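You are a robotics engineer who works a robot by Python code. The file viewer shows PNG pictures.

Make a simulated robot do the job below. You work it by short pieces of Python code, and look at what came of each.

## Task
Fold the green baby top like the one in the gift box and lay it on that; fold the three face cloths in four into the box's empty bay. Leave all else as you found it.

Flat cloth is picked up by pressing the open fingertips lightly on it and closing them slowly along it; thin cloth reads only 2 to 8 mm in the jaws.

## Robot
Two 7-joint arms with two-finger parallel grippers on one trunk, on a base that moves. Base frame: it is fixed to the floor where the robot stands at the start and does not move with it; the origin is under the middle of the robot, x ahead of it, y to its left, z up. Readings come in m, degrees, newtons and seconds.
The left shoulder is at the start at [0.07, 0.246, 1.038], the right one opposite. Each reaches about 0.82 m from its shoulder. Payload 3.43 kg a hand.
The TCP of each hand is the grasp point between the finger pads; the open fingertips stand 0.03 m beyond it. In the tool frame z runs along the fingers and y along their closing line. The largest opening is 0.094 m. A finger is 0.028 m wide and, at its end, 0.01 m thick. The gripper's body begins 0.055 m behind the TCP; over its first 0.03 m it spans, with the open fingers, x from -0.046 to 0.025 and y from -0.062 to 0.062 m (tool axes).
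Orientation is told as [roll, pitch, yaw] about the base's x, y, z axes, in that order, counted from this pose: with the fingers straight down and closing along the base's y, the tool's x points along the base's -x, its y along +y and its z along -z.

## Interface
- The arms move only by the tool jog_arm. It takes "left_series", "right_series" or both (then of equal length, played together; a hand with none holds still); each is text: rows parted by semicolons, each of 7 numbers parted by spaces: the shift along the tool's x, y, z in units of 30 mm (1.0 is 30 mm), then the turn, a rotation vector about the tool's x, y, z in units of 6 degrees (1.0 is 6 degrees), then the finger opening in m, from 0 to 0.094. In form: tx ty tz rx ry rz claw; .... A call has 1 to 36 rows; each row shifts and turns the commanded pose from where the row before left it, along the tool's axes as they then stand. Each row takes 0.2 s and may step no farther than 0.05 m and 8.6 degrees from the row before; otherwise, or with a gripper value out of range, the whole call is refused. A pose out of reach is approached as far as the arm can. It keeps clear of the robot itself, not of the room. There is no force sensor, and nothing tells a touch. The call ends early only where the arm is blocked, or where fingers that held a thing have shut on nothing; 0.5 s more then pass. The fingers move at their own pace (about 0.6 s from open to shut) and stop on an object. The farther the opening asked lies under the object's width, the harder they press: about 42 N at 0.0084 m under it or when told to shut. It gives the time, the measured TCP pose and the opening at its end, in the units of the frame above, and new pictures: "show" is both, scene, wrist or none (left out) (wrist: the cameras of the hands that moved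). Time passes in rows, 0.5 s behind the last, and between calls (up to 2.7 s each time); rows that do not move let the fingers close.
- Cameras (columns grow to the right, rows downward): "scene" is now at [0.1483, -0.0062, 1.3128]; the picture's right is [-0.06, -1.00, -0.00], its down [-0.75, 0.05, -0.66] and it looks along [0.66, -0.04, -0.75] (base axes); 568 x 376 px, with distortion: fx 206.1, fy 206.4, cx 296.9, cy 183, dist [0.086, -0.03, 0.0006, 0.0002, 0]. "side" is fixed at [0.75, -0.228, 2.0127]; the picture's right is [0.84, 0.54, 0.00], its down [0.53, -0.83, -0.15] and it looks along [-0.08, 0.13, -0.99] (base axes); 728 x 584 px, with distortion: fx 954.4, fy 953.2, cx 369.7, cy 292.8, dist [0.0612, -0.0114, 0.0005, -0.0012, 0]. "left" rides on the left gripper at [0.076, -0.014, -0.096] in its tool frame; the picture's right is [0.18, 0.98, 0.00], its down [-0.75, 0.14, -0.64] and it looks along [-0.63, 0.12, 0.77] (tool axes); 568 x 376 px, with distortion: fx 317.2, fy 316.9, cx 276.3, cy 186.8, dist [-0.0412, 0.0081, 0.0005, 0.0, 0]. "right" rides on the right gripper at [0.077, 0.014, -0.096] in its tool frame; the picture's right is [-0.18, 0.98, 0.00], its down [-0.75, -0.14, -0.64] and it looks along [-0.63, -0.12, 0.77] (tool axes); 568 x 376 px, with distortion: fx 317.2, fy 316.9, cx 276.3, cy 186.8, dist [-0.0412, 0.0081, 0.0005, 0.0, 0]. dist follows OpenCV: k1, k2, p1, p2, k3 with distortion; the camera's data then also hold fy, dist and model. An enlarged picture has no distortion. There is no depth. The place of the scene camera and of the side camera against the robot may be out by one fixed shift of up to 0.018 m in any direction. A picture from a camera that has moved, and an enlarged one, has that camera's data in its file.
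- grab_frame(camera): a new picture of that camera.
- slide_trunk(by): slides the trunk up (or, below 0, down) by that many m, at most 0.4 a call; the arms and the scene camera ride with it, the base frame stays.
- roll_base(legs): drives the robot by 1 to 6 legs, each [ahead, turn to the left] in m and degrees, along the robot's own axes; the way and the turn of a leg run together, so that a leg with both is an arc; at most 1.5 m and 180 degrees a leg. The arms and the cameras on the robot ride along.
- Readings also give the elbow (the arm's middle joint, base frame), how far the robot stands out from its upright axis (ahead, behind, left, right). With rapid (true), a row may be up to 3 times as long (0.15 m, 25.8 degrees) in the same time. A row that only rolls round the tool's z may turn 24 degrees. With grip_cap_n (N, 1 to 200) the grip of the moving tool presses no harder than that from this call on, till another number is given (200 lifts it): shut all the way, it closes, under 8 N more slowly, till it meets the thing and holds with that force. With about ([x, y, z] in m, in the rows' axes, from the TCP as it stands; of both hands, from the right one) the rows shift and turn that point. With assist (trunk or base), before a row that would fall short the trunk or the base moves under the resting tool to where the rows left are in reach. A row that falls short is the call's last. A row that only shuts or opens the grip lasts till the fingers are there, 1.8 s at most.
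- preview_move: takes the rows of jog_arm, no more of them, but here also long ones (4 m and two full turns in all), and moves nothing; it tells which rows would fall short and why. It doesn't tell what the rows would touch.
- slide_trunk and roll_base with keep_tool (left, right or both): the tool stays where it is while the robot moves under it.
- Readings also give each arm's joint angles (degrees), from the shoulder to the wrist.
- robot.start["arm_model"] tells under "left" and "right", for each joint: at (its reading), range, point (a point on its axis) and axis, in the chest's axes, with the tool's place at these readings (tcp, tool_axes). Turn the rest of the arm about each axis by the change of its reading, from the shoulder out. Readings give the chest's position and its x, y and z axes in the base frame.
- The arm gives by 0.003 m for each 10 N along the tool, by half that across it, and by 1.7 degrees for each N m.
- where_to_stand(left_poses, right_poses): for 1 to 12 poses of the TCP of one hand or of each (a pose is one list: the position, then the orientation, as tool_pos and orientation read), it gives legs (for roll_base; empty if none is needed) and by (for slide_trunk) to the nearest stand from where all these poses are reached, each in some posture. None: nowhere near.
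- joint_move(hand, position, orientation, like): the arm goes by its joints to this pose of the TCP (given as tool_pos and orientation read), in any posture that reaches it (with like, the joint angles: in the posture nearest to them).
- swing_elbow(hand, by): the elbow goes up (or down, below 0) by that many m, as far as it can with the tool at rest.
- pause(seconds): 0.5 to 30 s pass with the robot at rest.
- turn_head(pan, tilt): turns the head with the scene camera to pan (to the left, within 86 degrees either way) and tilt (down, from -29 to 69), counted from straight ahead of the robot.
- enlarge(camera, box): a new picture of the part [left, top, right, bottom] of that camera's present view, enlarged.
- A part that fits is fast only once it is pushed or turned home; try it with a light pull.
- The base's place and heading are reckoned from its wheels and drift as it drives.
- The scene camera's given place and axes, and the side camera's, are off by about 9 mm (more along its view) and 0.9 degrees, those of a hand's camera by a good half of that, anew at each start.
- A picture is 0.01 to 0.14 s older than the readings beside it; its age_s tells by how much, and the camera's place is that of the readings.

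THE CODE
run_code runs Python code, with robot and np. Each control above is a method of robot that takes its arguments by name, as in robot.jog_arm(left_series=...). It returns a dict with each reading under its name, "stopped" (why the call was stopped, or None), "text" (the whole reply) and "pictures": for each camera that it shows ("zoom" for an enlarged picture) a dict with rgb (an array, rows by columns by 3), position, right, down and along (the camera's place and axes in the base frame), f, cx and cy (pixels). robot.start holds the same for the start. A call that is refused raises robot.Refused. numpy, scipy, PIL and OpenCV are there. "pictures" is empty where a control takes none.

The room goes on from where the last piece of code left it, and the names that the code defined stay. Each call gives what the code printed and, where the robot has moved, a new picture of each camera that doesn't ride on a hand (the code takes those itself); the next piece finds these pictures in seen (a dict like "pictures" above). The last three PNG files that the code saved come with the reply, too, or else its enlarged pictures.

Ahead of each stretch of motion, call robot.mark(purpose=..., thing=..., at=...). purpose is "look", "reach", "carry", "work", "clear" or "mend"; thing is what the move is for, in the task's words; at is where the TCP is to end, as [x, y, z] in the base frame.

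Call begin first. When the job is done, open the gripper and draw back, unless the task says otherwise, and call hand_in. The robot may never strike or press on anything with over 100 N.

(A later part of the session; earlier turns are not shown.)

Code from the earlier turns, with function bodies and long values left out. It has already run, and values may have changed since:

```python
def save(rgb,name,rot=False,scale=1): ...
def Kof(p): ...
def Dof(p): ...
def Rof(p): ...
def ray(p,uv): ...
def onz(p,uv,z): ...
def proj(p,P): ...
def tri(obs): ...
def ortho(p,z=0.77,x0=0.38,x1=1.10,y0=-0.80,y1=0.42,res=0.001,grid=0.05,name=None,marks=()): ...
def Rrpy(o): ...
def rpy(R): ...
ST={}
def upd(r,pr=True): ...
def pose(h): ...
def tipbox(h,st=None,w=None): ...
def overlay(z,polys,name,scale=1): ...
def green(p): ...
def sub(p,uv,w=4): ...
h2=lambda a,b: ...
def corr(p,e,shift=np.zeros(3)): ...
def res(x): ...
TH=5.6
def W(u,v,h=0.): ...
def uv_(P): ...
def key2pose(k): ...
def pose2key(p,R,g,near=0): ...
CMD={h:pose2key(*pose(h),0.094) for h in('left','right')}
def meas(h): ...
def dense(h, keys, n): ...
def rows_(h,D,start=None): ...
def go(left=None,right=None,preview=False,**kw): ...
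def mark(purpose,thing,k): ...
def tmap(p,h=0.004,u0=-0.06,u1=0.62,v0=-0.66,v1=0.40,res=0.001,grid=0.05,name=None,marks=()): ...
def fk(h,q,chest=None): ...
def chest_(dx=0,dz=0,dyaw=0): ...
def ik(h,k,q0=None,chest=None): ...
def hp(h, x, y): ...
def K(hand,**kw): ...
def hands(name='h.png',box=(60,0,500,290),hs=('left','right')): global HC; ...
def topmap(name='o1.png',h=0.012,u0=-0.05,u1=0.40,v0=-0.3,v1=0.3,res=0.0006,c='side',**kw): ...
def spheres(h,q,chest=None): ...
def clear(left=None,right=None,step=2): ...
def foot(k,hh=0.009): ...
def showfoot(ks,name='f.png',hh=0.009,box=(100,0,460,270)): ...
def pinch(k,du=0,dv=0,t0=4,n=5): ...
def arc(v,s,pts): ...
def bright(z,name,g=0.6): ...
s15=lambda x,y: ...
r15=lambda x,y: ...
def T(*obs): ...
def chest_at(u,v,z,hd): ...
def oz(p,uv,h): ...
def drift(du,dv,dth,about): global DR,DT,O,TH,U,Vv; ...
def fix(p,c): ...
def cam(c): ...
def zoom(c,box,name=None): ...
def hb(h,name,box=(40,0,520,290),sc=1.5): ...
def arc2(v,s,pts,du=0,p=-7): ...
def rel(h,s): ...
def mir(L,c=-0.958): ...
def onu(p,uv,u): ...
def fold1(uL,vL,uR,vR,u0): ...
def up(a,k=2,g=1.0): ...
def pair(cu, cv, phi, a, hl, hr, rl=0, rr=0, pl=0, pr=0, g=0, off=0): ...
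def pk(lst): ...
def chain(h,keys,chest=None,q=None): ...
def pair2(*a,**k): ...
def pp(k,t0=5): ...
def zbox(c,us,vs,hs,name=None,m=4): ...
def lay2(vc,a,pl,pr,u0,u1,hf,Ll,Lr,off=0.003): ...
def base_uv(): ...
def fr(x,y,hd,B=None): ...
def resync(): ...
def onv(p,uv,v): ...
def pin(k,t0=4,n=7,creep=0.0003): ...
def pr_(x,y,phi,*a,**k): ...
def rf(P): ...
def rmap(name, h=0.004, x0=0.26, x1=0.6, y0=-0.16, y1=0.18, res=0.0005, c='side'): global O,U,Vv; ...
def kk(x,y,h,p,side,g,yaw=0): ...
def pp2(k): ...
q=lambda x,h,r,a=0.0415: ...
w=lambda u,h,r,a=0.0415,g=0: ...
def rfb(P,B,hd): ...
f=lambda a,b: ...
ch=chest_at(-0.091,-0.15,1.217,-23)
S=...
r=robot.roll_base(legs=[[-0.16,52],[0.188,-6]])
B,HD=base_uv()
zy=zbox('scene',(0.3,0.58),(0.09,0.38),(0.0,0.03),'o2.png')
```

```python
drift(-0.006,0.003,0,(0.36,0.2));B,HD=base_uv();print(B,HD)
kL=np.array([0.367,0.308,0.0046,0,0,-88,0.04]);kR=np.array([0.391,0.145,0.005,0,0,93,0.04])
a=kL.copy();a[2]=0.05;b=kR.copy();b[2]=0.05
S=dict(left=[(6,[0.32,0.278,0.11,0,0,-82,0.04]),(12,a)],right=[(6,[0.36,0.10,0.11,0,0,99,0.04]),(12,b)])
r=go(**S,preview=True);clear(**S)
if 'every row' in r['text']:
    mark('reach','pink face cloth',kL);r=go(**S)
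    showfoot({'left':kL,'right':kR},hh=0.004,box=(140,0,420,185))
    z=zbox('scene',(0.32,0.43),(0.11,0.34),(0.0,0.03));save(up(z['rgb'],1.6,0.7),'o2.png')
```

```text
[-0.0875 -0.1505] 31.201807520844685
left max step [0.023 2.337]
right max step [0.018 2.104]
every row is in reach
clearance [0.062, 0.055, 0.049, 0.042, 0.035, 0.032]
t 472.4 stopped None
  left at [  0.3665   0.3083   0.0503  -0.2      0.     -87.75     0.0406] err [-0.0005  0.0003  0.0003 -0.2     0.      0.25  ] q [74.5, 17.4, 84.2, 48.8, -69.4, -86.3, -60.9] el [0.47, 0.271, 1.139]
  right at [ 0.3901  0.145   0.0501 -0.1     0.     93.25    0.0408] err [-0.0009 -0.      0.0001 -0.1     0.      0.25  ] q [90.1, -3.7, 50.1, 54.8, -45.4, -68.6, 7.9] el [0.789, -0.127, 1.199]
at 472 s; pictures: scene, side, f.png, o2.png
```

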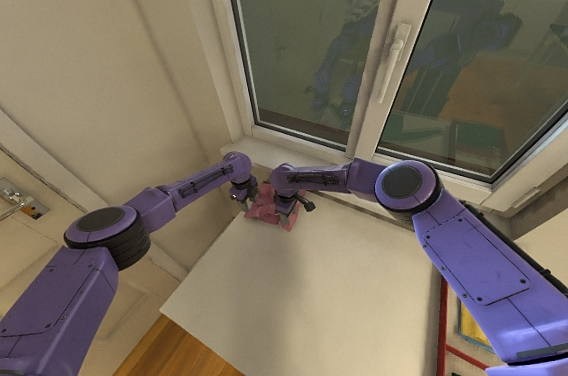

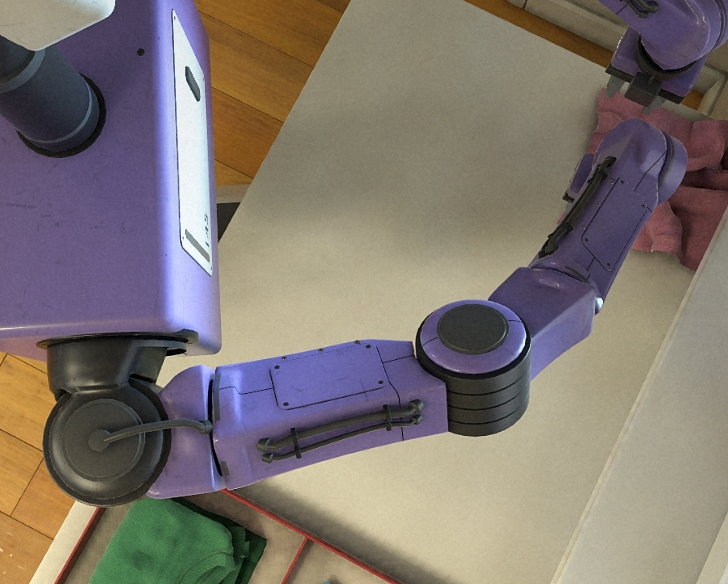

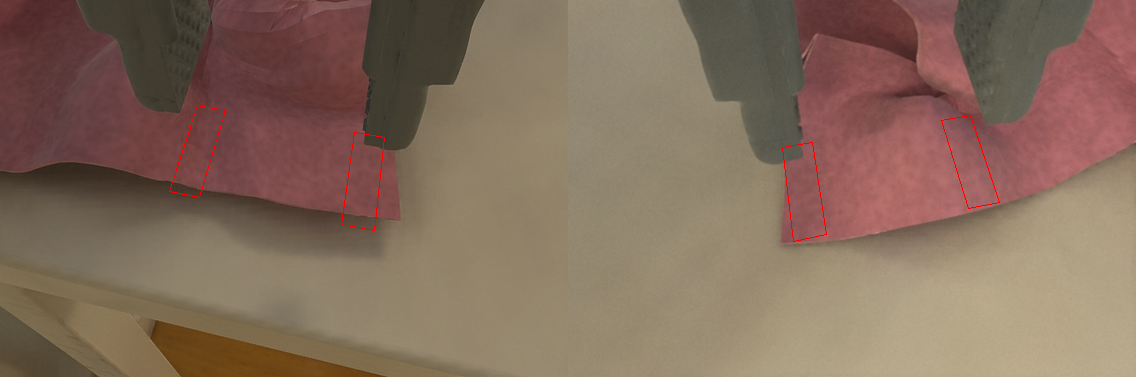

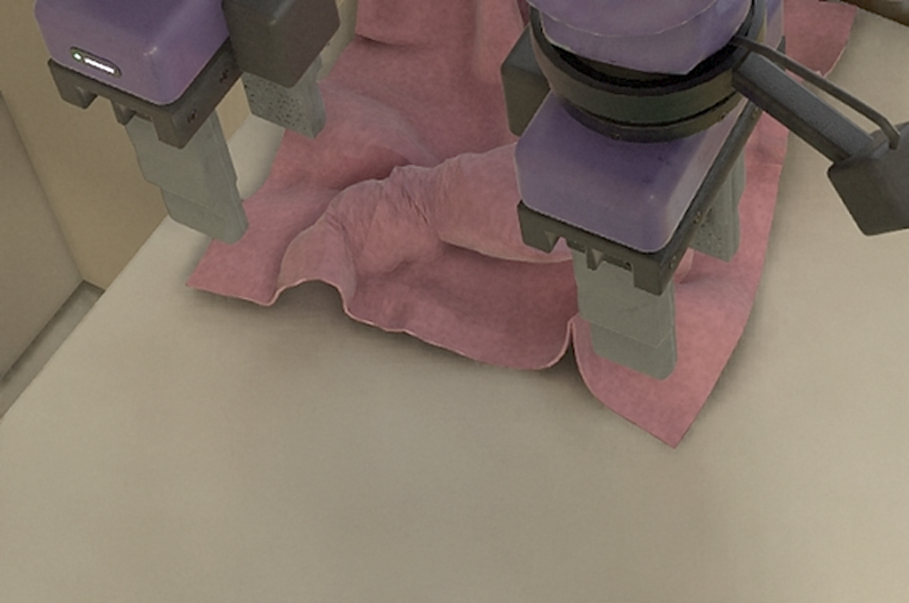

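```python
kL=np.array([0.363,0.3055,0.0044,0,0,-88,0.038]);kR=np.array([0.390,0.145,0.0048,0,0,94,0.038])
S=dict(left=pp2(kL),right=pp2(kR))
r=go(**S,preview=True)
if 'every row' in r['text']:
    mark('reach','pink face cloth',kL);r=go(**S)
    hands('h.png',box=(150,20,410,192))
```

```text
left max step [0.013 0.   ]
right max step [0.013 0.448]
every row is in reach
t 487.5 stopped None
  left at [  0.3624   0.305    0.0062  -0.2     -0.     -88.15     0.0025] err [-0.0006 -0.0005  0.0008 -0.2    -0.     -0.15  ] q [70.8, 13.7, 82.1, 42.1, -70.7, -80.6, -66.0] el [0.479, 0.254, 1.119]
  right at [ 0.3894  0.145   0.007  -0.2     0.1    94.15    0.0022] err [-0.0006  0.      0.0012 -0.2     0.1     0.15  ] q [83.5, -7.0, 48.1, 46.7, -46.1, -66.2, 3.5] el [0.774, -0.119, 1.166]
at 487 s; pictures: scene, side, h.png
```

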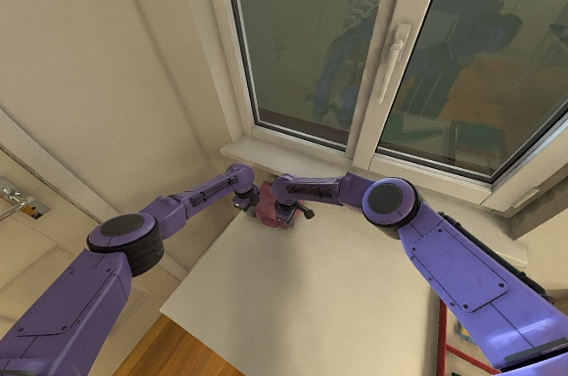

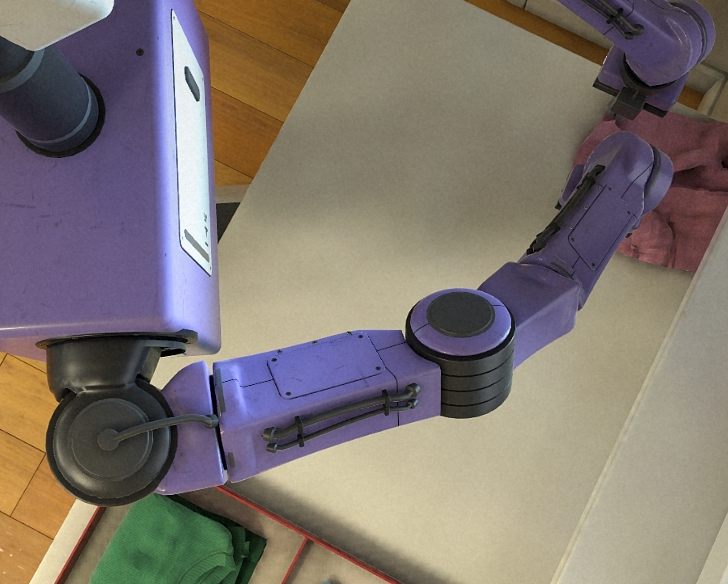

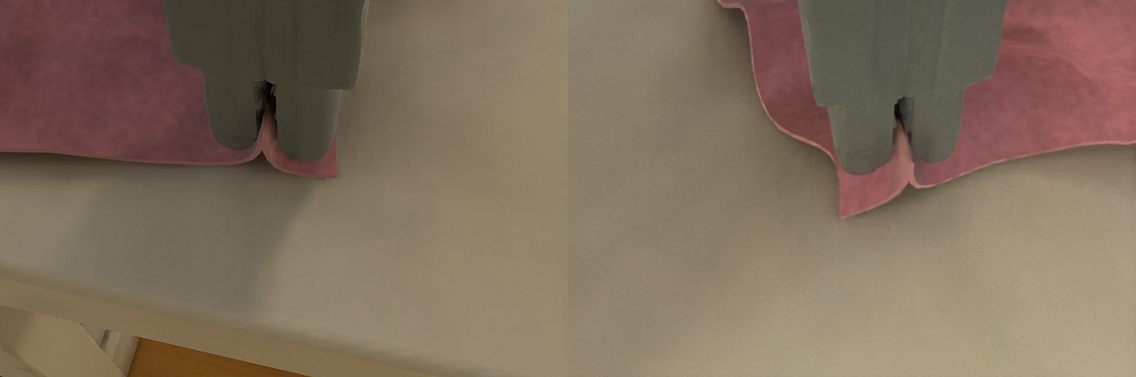

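```python
print(fr(0.415,0.105,HD,B))
S=pk([(5,pair(0.34,0.21,-5,0.096,0.06,0.06)),(10,pair(0.285,0.19,3,0.108,0.15,0.15)),(14,pair(0.25,0.175,20,0.1095,0.215,0.215)),(17,pair(0.228,0.163,37,0.1095,0.238,0.238)),(22,pr_(0.415,0.105,90,0.1095,0.245,0.245))])
r=go(**S,preview=True);clear(**S)
D={h:dense(h,S[h],22) for h in S};print(np.round(np.linalg.norm(D['left'][:,:3]-D['right'][:,:3],axis=1),4))
L=[pr_(0.415,0.04,90,0.11,0.17,0.17),pr_(0.415,-0.056,90,0.11,0.06,0.06),pr_(0.415,-0.125,90,0.11,0.05,0.05,3,4),pr_(0.415,0.01,90,0.11,0.012,0.012)]
for i,h in enumerate(('left','right')): chain(h,[k[1] for k in S[h]]+[l[i] for l in L])
```

```text
[0.2131 0.1543]
left max step [0.022 5.991]
right max step [0.025 5.991]
every row is in reach
clearance [0.038, 0.051, 0.064, 0.075, 0.082, 0.085, 0.085, 0.084, 0.085, 0.084, 0.081]
[0.166  0.1714 0.1782 0.1854 0.192  0.1981 0.2041 0.2094 0.2134 0.216
 0.2176 0.2186 0.2191 0.219  0.2184 0.2185 0.219  0.2185 0.2179 0.218
 0.2187 0.219 ]
left ([77, 27, 80, 65, -70, -85, -52], np.float64(0.0))
left ([87, 39, 81, 86, -63, -94, -49], np.float64(0.0))
left ([92, 40, 84, 91, -56, -103, -58], np.float64(0.0))
left ([93, 38, 87, 92, -53, -108, -69], np.float64(0.0))
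left ([92, 33, 90, 92, -53, -111, -85], np.float64(0.0))
left ([84, 21, 87, 84, -63, -102, -85], np.float64(0.0))
left ([73, -1, 83, 58, -74, -91, -92], np.float64(0.0))
left ([70, -16, 85, 38, -75, -87, -99], np.float64(0.0))
left ([70, 9, 81, 65, -79, -84, -97], np.float64(0.0))
right ([98, 0, 47, 74, -49, -61, 15], np.float64(0.0))
right ([118, 4, 48, 99, -45, -59, 34], np.float64(0.0))
right ([132, 1, 53, 109, -35, -59, 56], np.float64(0.0))
right ([140, -5, 56, 111, -26, -57, 74], np.float64(0.0))
right ([146, -14, 58, 106, -16, -56, 93], np.float64(0.0))
right ([143, -14, 48, 118, -27, -38, 89], np.float64(0.0))
right ([132, -22, 28, 124, -56, -10, 95], np.float64(0.0))
right ([131, -22, 15, 131, -54, 9, 75], np.float64(0.0))
right ([115, -22, 33, 109, -69, -25, 114], np.float64(0.0))
at 487 s; pictures: scene, side
```

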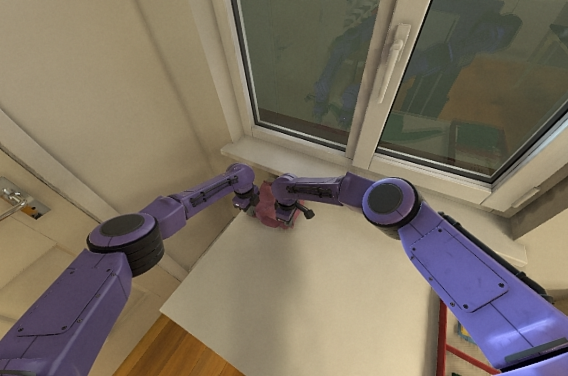

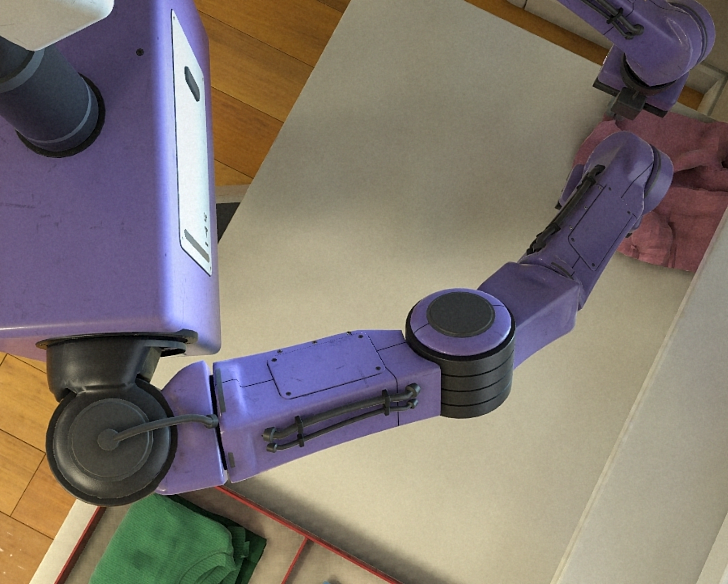

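```python
S=pk([(5,pair(0.34,0.21,-5,0.096,0.06,0.06)),(10,pair(0.29,0.19,3,0.108,0.15,0.15)),(14,pair(0.26,0.175,20,0.1095,0.215,0.215)),(17,pair(0.24,0.163,37,0.1095,0.238,0.238)),(22,pr_(0.425,0.10,90,0.1095,0.245,0.245))])
mark('work','pink face cloth',S['left'][-1][1]);r=go(**S)
hands('h.png',box=(130,0,430,200));zs=zbox('scene',(0.08,0.38),(0.04,0.28),(0.0,0.26),'o2.png');zd=zbox('side',(0.08,0.38),(0.04,0.26),(0.0,0.25),'o1.png')
```

```text
t 492.3 stopped None
  left at [   0.3144    0.2093    0.2447    0.1      -0.8    -148.55      0.0023] err [-0.0035 -0.0026 -0.0003  0.1    -0.8     0.2482] q [90.4, 30.8, 91.3, 89.3, -52.3, -112.2, -84.6] el [0.423, 0.316, 1.221]
  right at [ 0.1348  0.0992  0.2458 -0.1    -0.8    31.15    0.0022] err [ 0.0042  0.0007  0.0008 -0.1    -0.8    -0.0518] q [144.1, -12.4, 57.6, 106.1, -18.5, -56.5, 93.8] el [0.672, -0.159, 1.434]
at 493 s; pictures: scene, side, h.png, o2.png, o1.png
```

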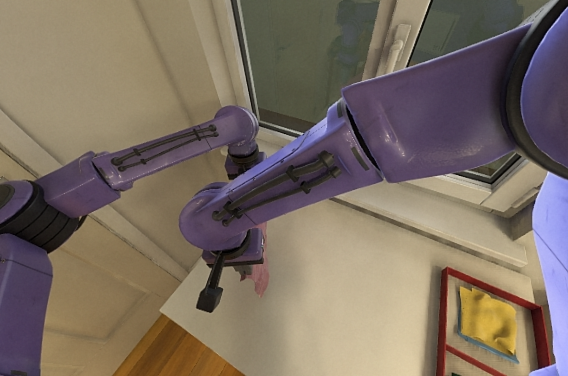

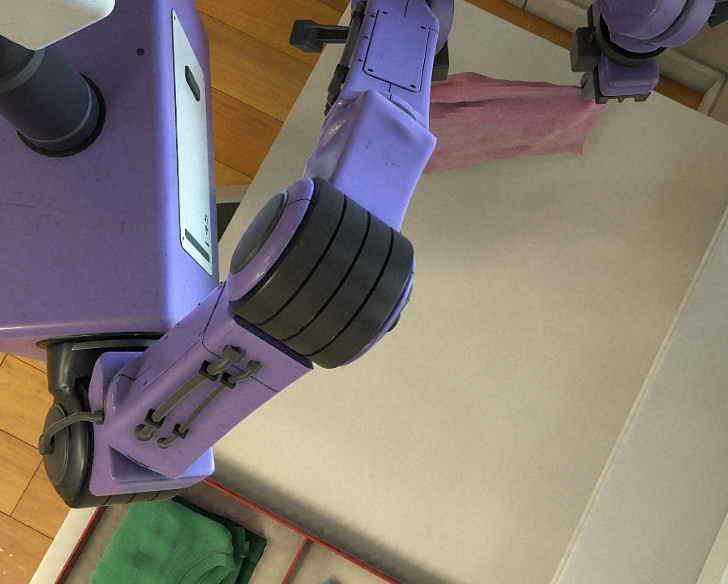

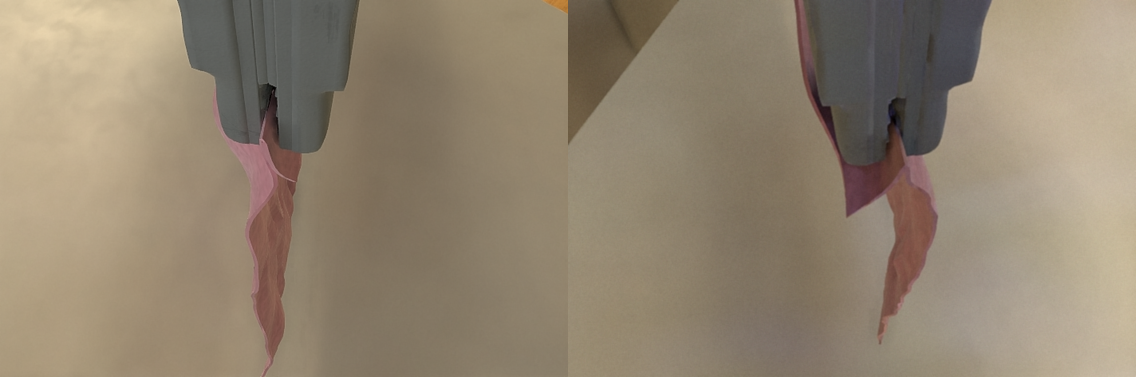

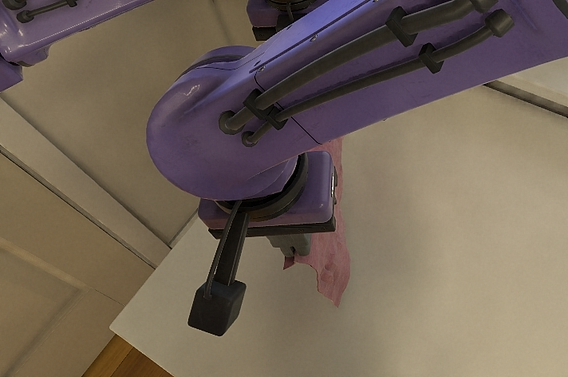

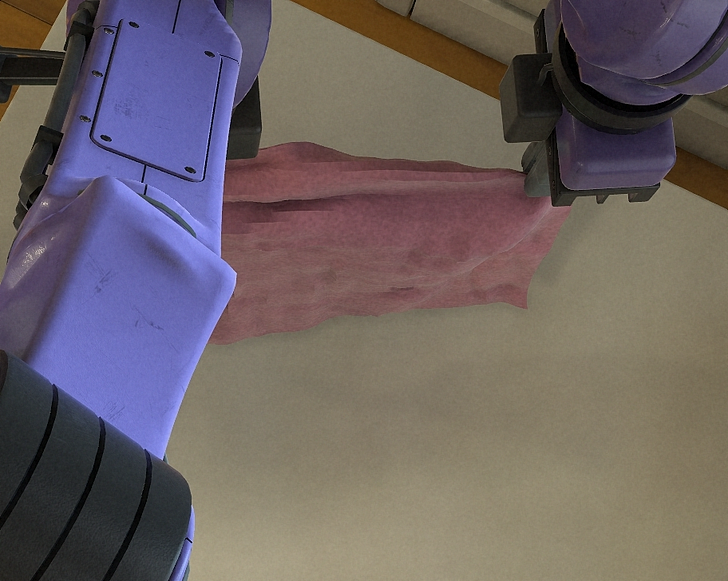

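```python
a=T((zs,(338,307)),(HC['right'],hp('right',880,343)));b=T((zd,(527,308)),(HC['left'],hp('left',264,376)))
print(a,rf(a[0]));print(b,rf(b[0]))
S=pk([(2,pr_(0.425,0.099,90,0.103,0.238,0.238)),(6,pr_(0.425,0.085,90,0.102,0.20,0.197)),(10,pr_(0.425,0.04,90,0.102,0.18,0.177)),(14,pr_(0.425,-0.012,90,0.102,0.128,0.126)),(18,pr_(0.424,-0.065,90,0.102,0.07,0.07,0,1)),(25,pr_(0.42,-0.135,90,0.102,0.048,0.048,4,4))])
r=go(**S,preview=True);clear(**S)
```

```text
(array([ 0.1412,  0.098 , -0.0327]), [0.0026, 0.0026]) [ 0.3244  0.0941 -0.0327]
(array([0.3436, 0.216 , 0.0355]), [0.0045, 0.0045]) [0.5586 0.0902 0.0355]
left max step [0.022 0.817]
right max step [0.022 0.547]
every row is in reach
clearance [0.07, 0.068, 0.07, 0.07, 0.07, 0.07, 0.07, 0.07, 0.07, 0.07, 0.07, 0.071, 0.071]
at 493 s; pictures: scene, side
```

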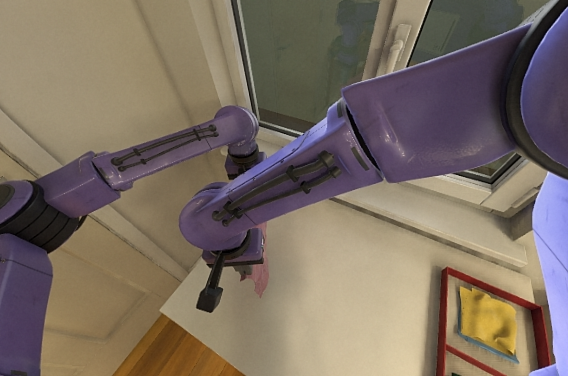

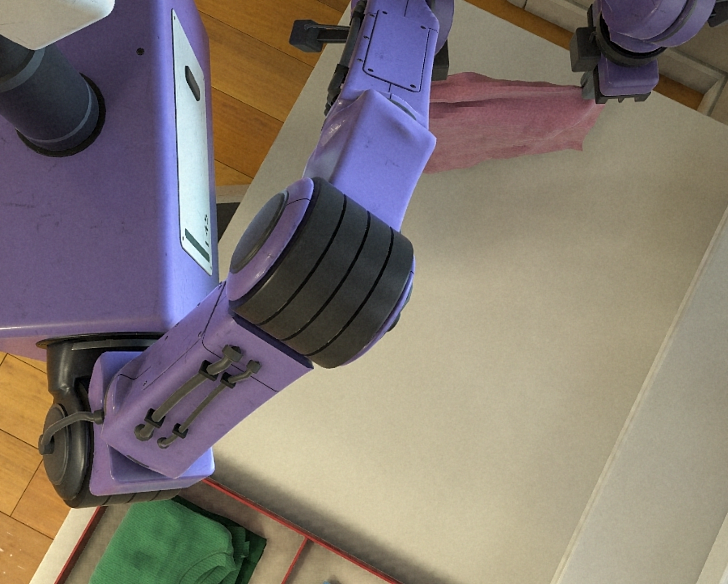

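```python
S=pk([(2,pr_(0.425,0.099,90,0.103,0.24,0.24)),(6,pr_(0.425,0.083,90,0.102,0.212,0.209)),(10,pr_(0.425,0.035,90,0.102,0.19,0.187)),(14,pr_(0.425,-0.017,90,0.102,0.138,0.136)),(18,pr_(0.424,-0.07,90,0.102,0.078,0.078,0,1)),(25,pr_(0.42,-0.14,90,0.102,0.048,0.048,4,4))])
r=go(**S,preview=True)
if 'every row' in r['text']:
    mark('work','pink face cloth',S['left'][-1][1]);r=go(**S)
    hands('h.png',box=(0,0,568,376));rmap('o1.png',y0=-0.2,y1=0.14);rmap('o2.png',c='scene',y0=-0.2,y1=0.14)
```

```text
left max step [0.022 0.817]
right max step [0.022 0.547]
every row is in reach
t 498.8 stopped None
  left at [   0.4313   -0.        0.0479    4.        0.1    -148.85      0.0023] err [-0.0002 -0.0002 -0.0001  0.      0.1    -0.0518] q [69.8, -18.9, 84.6, 34.4, -75.1, -85.3, -100.2] el [0.558, 0.111, 1.124]
  right at [ 0.257  -0.1055  0.0481  3.8    -0.4    30.85    0.0022] err [-0.      0.0001  0.0001 -0.2    -0.4    -0.3518] q [129.5, -19.7, 11.6, 129.6, -57.6, 9.1, 75.7] el [0.703, -0.114, 1.368]
at 499 s; pictures: scene, side, h.png, o1.png, o2.png
```

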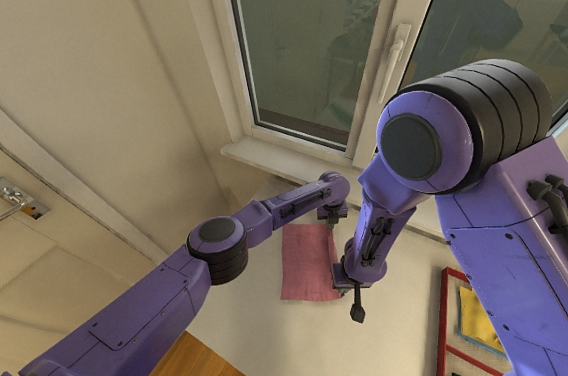

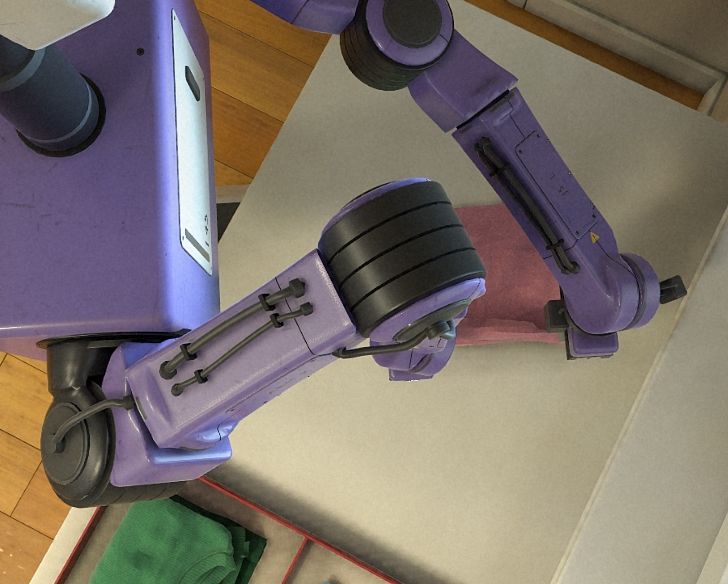

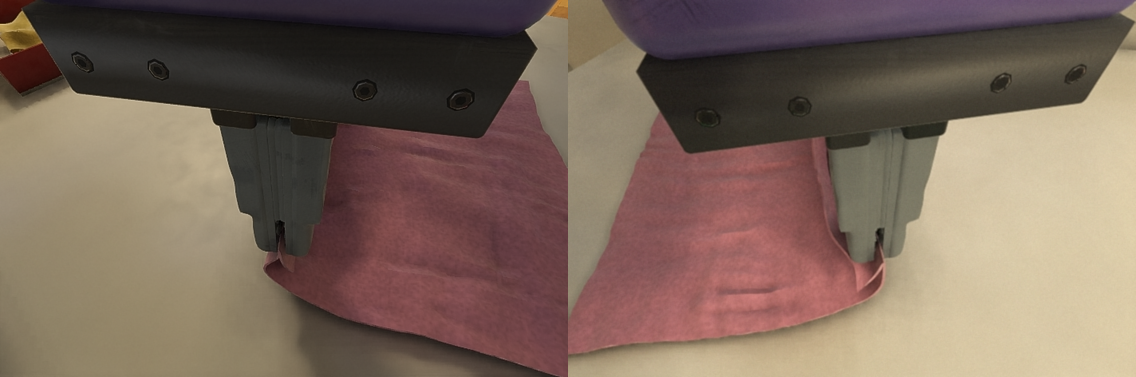

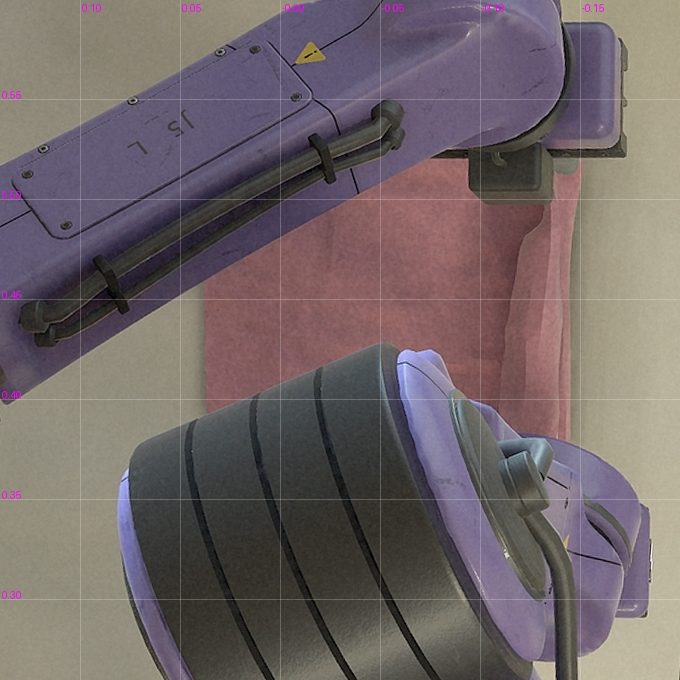

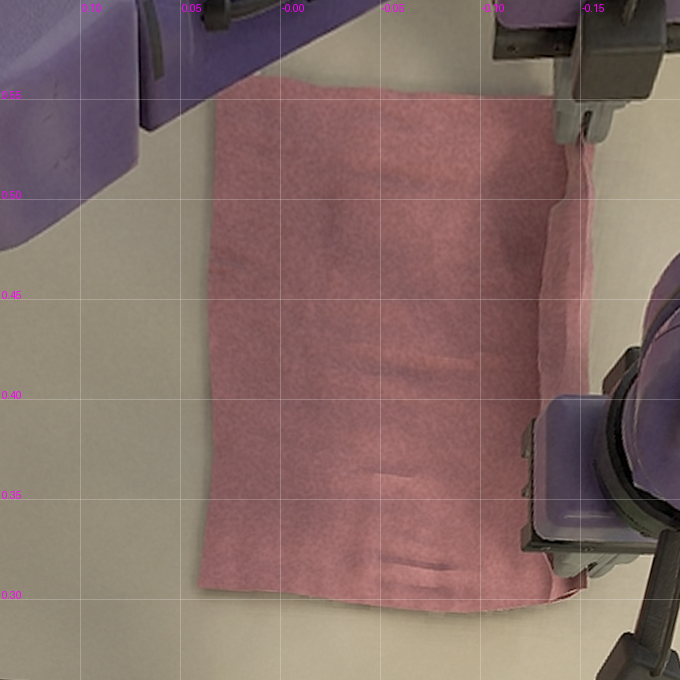

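```python
S=pk([(4,pr_(0.423,-0.098,90.5,0.102,0.063,0.063,2,2)),(8,pr_(0.427,-0.05,91,0.102,0.062,0.062)),(12,pr_(0.43,-0.011,92,0.102,0.043,0.043)),(14,pr_(0.431,-0.004,92,0.102,0.029,0.029)),(18,pr_(0.431,-0.008,92,0.102,0.012,0.012))])
print(rf(S['left'][-1][1][:3]),rf(S['right'][-1][1][:3]))
r=go(**S,preview=True);clear(**S)
chain('right',[k[1] for k in S['right']]+[pr_(0.431,0.013,92,0.102,0.03,0.03)[1],pr_(0.43,0,50,0.08,0.07,0.07)[1],pr_(0.43,-0.015,0,0.05,0.01,0.01,0,0,-4,-9)[1]]);
```

```text
[ 0.5329 -0.0116  0.012 ] [ 0.3291 -0.0044  0.012 ]
left max step [0.013 0.666]
right max step [0.014 0.666]
right hand would fall short: row 5 (row 5: the arm would meet the robot's body; short by 0.009 m and 0.0 degrees; another posture of the arm reaches the last pose; with assist the robot looks for a place from which the rows are in reach)
clearance [0.071, 0.07, 0.07, 0.07, 0.07, 0.068, 0.067, 0.066, 0.066]
right ([132, -18, 21, 127, -52, -4, 80], np.float64(0.0))
right ([130, -21, 28, 120, -45, -14, 85], np.float64(0.0))
right ([124, -22, 31, 112, -51, -20, 96], np.float64(0.0))
right ([120, -22, 31, 109, -55, -22, 101], np.float64(0.0))
right ([116, -22, 29, 108, -61, -21, 105], np.float64(0.0))
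right ([117, -21, 33, 107, -57, -26, 104], np.float64(0.0))
right ([119, 1, 35, 114, -64, -37, 58], np.float64(0.0))
right ([100, 15, 38, 99, -73, -37, -6], np.float64(0.0))
at 499 s; pictures: scene, side
```

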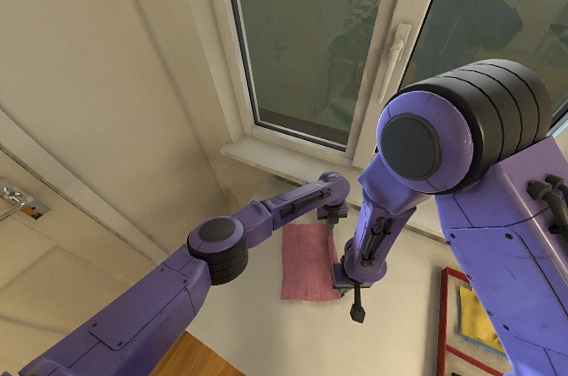

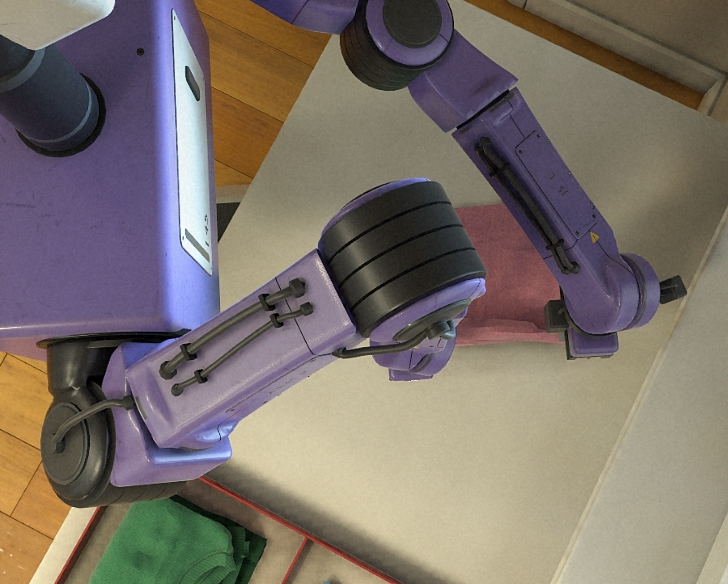

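```python
mark('work','pink face cloth',CMD['right'])
r=robot.swing_elbow(hand='right',by=-0.10);upd(r);print(r['text'][:400]);print(meas('right'),CMD['right'],meas('left'),CMD['left'])
r=go(**S,preview=True)
```

```text
t 501.1 stopped None
  left [0.8797, 0.0254, 0.8426] [3.9, -0.1, -142.8] w 0.0023 q [68.7, -19.0, 87.3, 34.1, -77.6, -86.5, -99.9] el [0.557, 0.11, 1.121]
  right [0.7201, -0.1006, 0.8427] [3.9, -0.3, 37.0] w 0.0022 q [125.5, -4.1, 15.9, 129.4, 53.9, 9.4, -45.7] el [0.767, -0.159, 1.362]
  base [0.3809, -0.1797, 37.1] chest [0.3804, -0.1798, 1.2183]
time: 501.1
left_tool_pos: [0.8797, 0.0254, 0.8426]
left_orientation: [3.9, -0.1, -142.8]
left_gripper_width: 0.0023
left_joint angles: [68.7, -19.0, 87.3, 34.1, -77.6, -86.5, -99.9]
left_elbow: [0.557, 0.11, 1.121]
right_tool_pos: [0.7201, -0.1006, 0.8427]
right_orientation: [3.9, -0.3, 37.0]
right_gripper_width: 0.0022
right_joint angles: [125.5, -4.1, 15.9, 129.4, 53.9, 9.4, -45.7]
right_elbow:
[ 0.2572 -0.1055  0.0478  3.9    -0.3    31.05    0.0022] [ 0.257  -0.1055  0.048   4.      0.     31.2018  0.    ] [   0.431    -0.0003    0.0477    3.9      -0.1    -148.75      0.0023] [   0.4315    0.0002    0.048     4.        0.     -148.7982    0.    ]
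left max step [0.013 0.666]
right max step [0.014 0.666]
every row is in reach
at 501 s; pictures: scene, side
```

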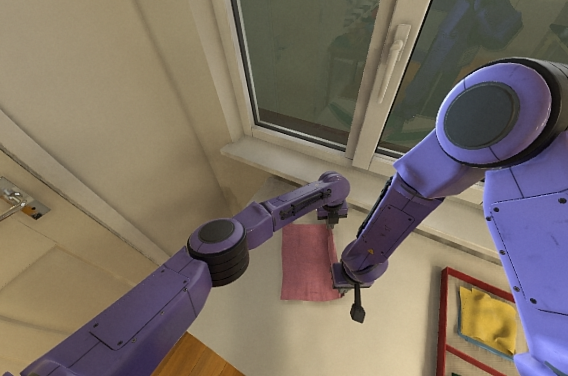

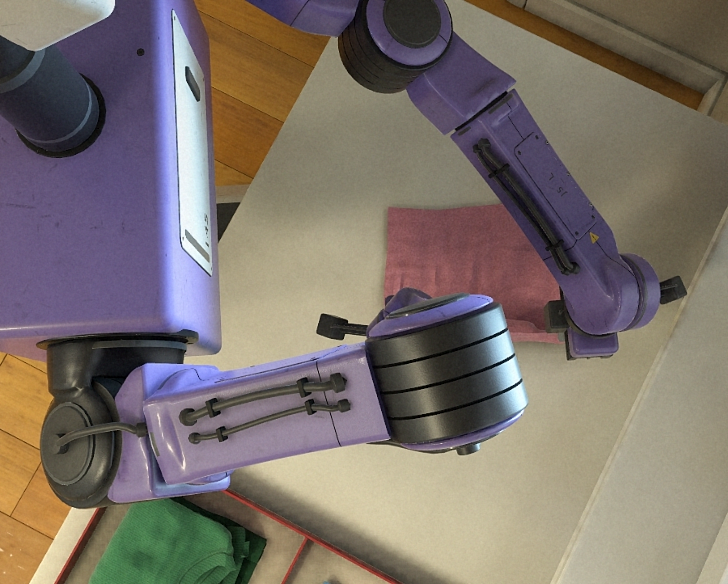

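```python
mark('work','pink face cloth',S['left'][-1][1]);r=go(**S)
hands('h.png',box=(100,0,460,238));rmap('o1.png',y0=-0.2,y1=0.14);
```

```text
t 505.9 stopped None
  left at [   0.3734    0.1156    0.0119    0.1      -0.3    -150.55      0.0023] err [-0.001  -0.0001 -0.0001  0.1    -0.3     0.2482] q [67.6, 4.4, 84.4, 58.0, -80.4, -86.1, -99.7] el [0.505, 0.215, 1.106]
  right at [ 0.1963  0.0163  0.0124  0.      0.2    29.35    0.0022] err [0.0001 0.0001 0.0004 0.     0.2    0.1482] q [104.3, -4.9, 38.7, 107.4, 79.8, 41.9, -83.9] el [0.785, -0.128, 1.267]
at 506 s; pictures: scene, side, h.png, o1.png
```

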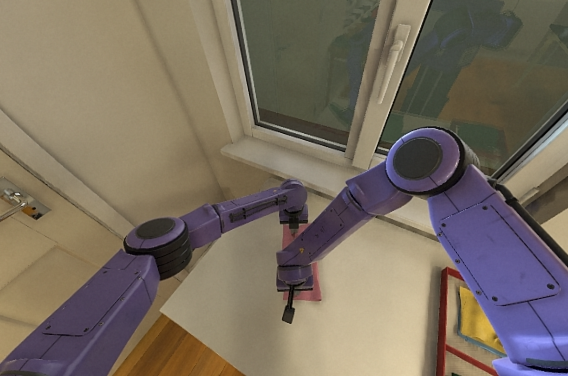

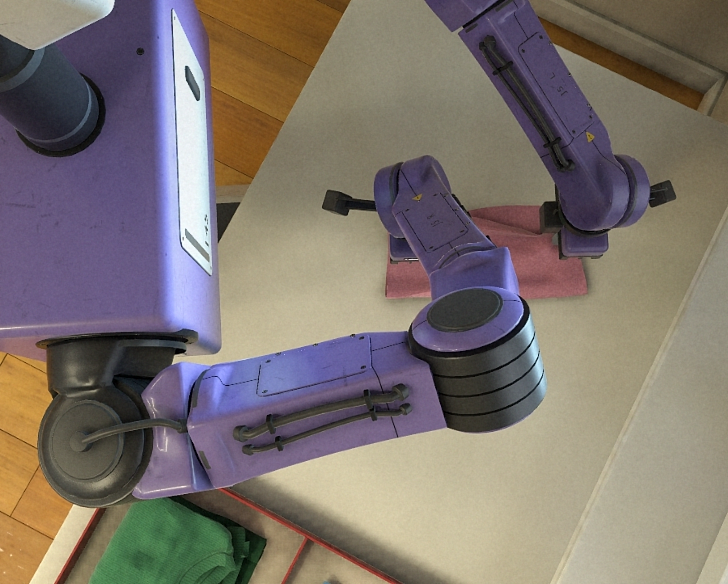

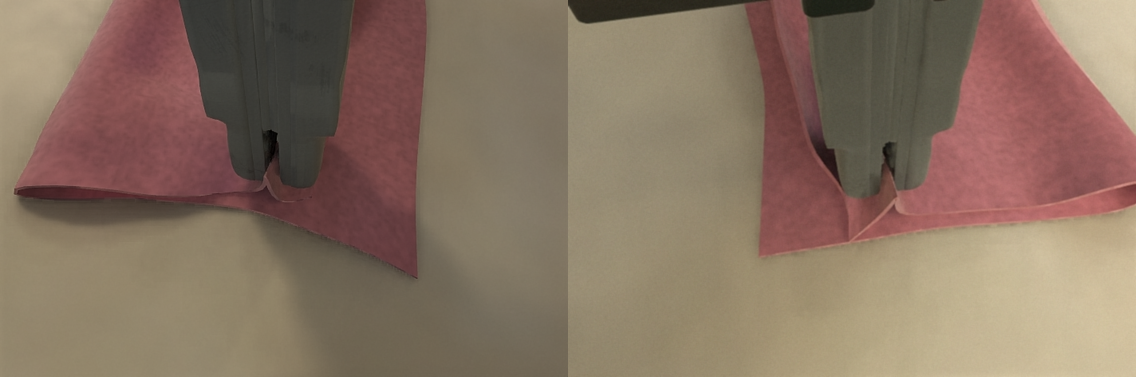

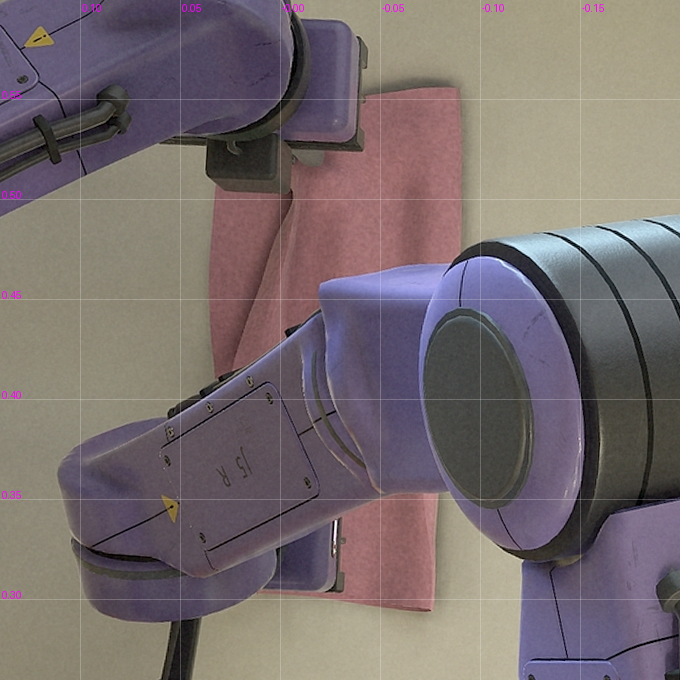

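```python
P=lambda y,h,g:pr_(0.431,y,92,0.102,h,h+0.0003,g=g)
S=pk([(2,P(-0.008,0.0072,0)),(3,P(-0.0045,0.0072,0.010)),(8,P(0.0105,0.0074,0.039)),(9,P(0.0115,0.009,0.039)),(12,P(0.013,0.035,0.039))])
def kk(x,y,h,p,side,g,yaw=0,r=0):
    c=fr(x,y,HD,B);return np.array([c[0],c[1],h,r,p,(-90 if side=='left' else 90)+HD+yaw,g])
S['left']+=[(17,kk(0.51,0.065,0.075,0,'left',0.039,-55)),(25,kk(0.45,0.16,0.08,-3,'left',0.039,0))]
S['right']+=[(17,kk(0.35,-0.04,0.09,0,'right',0.039,-75)),(25,kk(0.39,-0.14,0.12,0,'right',0.039,-50))]
r=go(**S,preview=True);clear(**S)
if 'every row' in r['text']:
    mark('work','pink face cloth',S['left'][-1][1]);r=go(**S)
    rmap('o1.png',y0=-0.14,y1=0.1,res=0.0004);rmap('o2.png',c='scene',y0=-0.14,y1=0.1,res=0.0004)
```

```text
left max step [0.018 9.748]
right max step [0.019 4.477]
every row is in reach
clearance [0.064, 0.064, 0.064, 0.064, 0.065, 0.066, 0.061, 0.057, 0.07, 0.103, 0.148, 0.184, 0.192]
left max step [0.018 9.748]
Traceback (most recent call last):
  File "code176", line 9, in <module>
    mark('work','pink face cloth',S['left'][-1][1]);r=go(**S)
                                                      ~~^^^^^
  File "code12", line 34, in go
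    r=upd(robot.jog_arm(**a,**kw),False)
          ~~~~~~~~~~~~~^^^^^^^^^^
Refused: row 15 steps farther than a row can; nothing moved
at 506 s; pictures: scene, side
```

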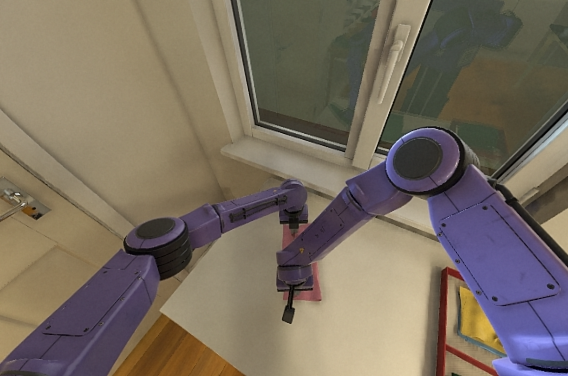

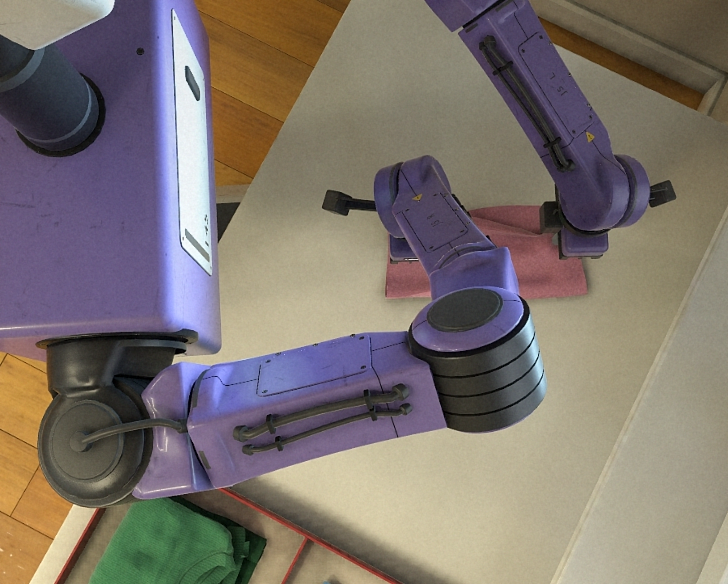

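```python
S['left']=S['left'][:5]+[(17,kk(0.51,0.06,0.075,0,'left',0.039,-62)),(27,kk(0.45,0.16,0.08,-3,'left',0.039,0))]
S['right']=S['right'][:5]+[(17,kk(0.35,-0.035,0.09,0,'right',0.039,-78)),(27,kk(0.39,-0.14,0.12,0,'right',0.039,-50))]
r=go(**S,preview=True)
if 'every row' in r['text']:
    mark('work','pink face cloth',S['left'][-1][1]);r=go(**S)
    rmap('o1.png',y0=-0.14,y1=0.1,res=0.0004);rmap('o2.png',c='scene',y0=-0.14,y1=0.1,res=0.0004)
```

```text
left max step [0.017 7.945]
right max step [0.019 3.696]
every row is in reach
t 511.9 stopped None
  left at [  0.2145   0.219    0.0803   0.2     -3.     -58.85     0.0387] err [-0.0001 -0.0005  0.0003  0.2     0.     -0.0518] q [78.4, 47.9, 77.9, 108.0, -79.2, -83.2, -3.4] el [0.337, 0.3409, 1.17]
  right at [ 0.3181 -0.0687  0.1199  0.      0.     71.15    0.0387] err [-0.0005 -0.0005 -0.0001  0.      0.     -0.0518] q [125.1, 23.7, 32.3, 122.1, 90.6, 47.1, -156.7] el [0.835, -0.272, 1.355]
at 512 s; pictures: scene, side, o1.png, o2.png
```

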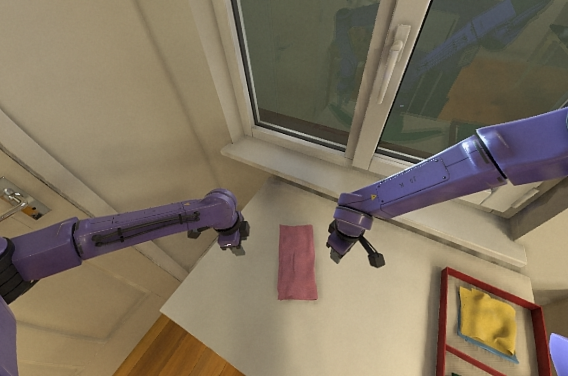

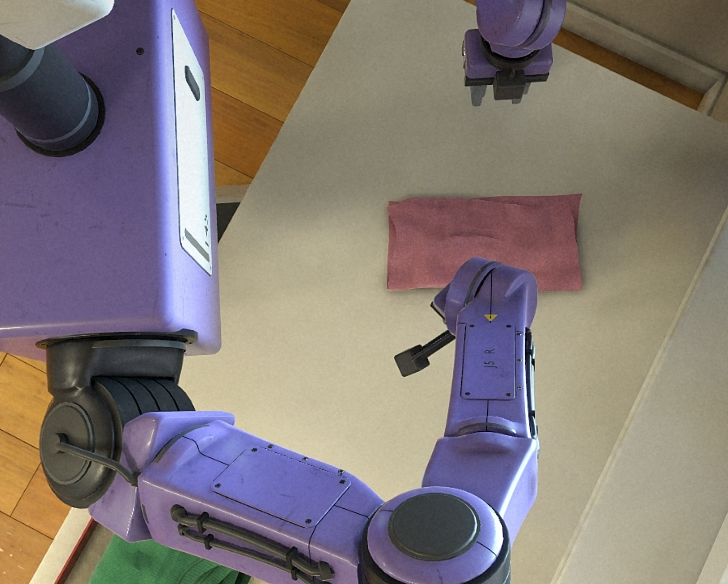

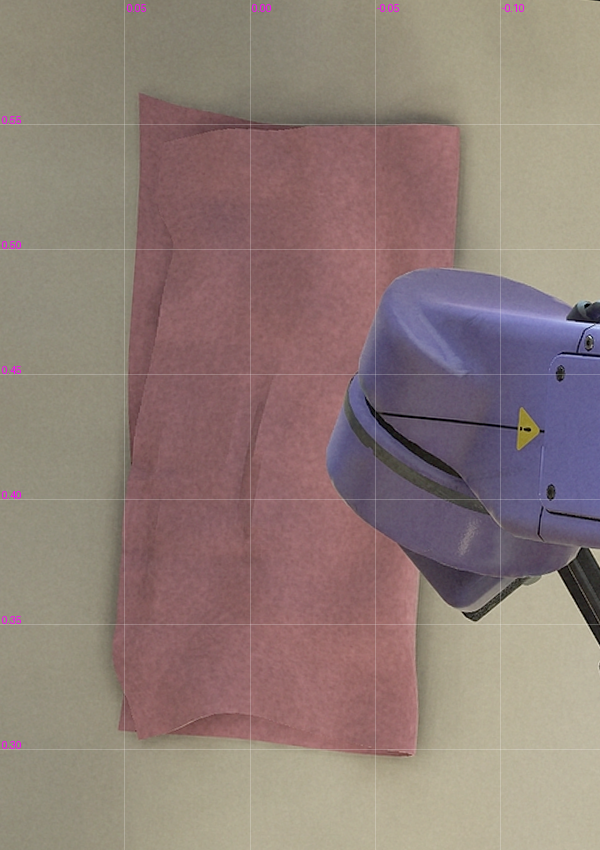

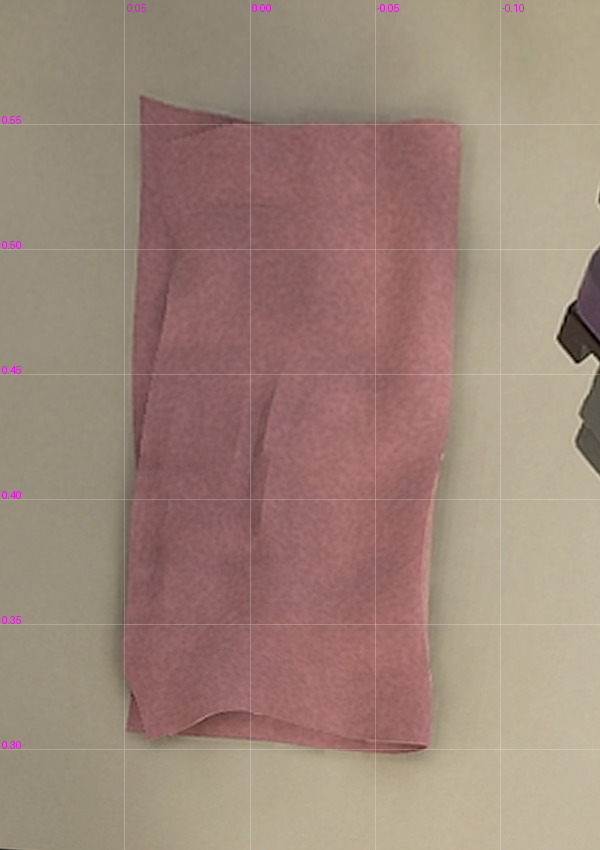

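```python
kh=kk(0.424,-0.10,0.115,-6,'right',0.039,-3)
qt,e=ik('right',kh,[90,32,62,106,-78,-64,3]);print(np.round(qt),e)
q0=np.array(ST['right_joint angles']);SL=spheres('left',np.array(ST['left_joint angles']))
for t in np.linspace(0,1,9):
    qq=q0+(qt-q0)*t;p_,R_,_=fk('right',qq,None);tip=uv_(p_+0.03*R_[:,2]);cm=uv_(p_+R_@[0.09,0.014,-0.1]);b=spheres('right',qq)
    d=np.linalg.norm(SL[:,None,:3]-b[None,:,:3],axis=2)-SL[:,None,3]-b[None,:,3]
    print(round(t,2),np.round(tip,3),np.round(cm,3),round(d.min(),3))
```

```text
[ 98.  39.  61. 114. -73. -70.   6.] 0.00043272291167918486
0.0 [ 0.318 -0.069  0.12 ] [ 0.276 -0.149  0.25 ] 0.192
0.12 [0.331 0.013 0.131] [ 0.285 -0.108  0.223] 0.157
0.25 [0.309 0.079 0.161] [ 0.282 -0.068  0.213] 0.1
0.38 [0.266 0.112 0.193] [ 0.27  -0.045  0.215] 0.054
0.5 [0.22  0.11  0.209] [ 0.261 -0.043  0.219] 0.053
0.62 [0.192 0.08  0.201] [ 0.266 -0.059  0.22 ] 0.081
0.75 [0.199 0.041 0.171] [ 0.289 -0.081  0.219] 0.114
0.88 [0.245 0.006 0.136] [ 0.325 -0.1    0.223] 0.134
1.0 [ 0.327 -0.016  0.115] [ 0.363 -0.114  0.235] 0.148
at 512 s; pictures: none, as the robot has not moved
```

```python
pos,Rk=key2pose(kh)
mark('reach','pink face cloth',kh)
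r=robot.joint_move(hand='right',position=[float(x) for x in pos],orientation=[float(kh[3]),float(kh[4]),float(kh[5]+TH)],like=[float(x) for x in qt]);upd(r)
resync();print(np.round(kh,3))
```

```text
t 515.7 stopped None
  left [0.6418, 0.2207, 0.8751] [0.2, -3.0, -53.0] w 0.0387 q [78.4, 47.8, 77.9, 107.9, -79.2, -83.2, -3.5] el [0.337, 0.3409, 1.17]
  right [0.7816, -0.0058, 0.9097] [0.0, -6.1, 124.1] w 0.0387 q [101.7, 37.1, 57.0, 113.6, -71.8, -66.5, 4.6] el [0.873, -0.31, 1.253]
  base [0.3809, -0.1797, 37.1] chest [0.3803, -0.1798, 1.2193]
left [  0.2145   0.2191   0.0801   0.2     -3.     -58.95     0.039 ]
right [  0.3276  -0.0166   0.1149   0.      -6.1    118.15     0.039 ]
[  0.327  -0.016   0.115   0.     -6.    118.202   0.039]
at 516 s; pictures: scene, side
```

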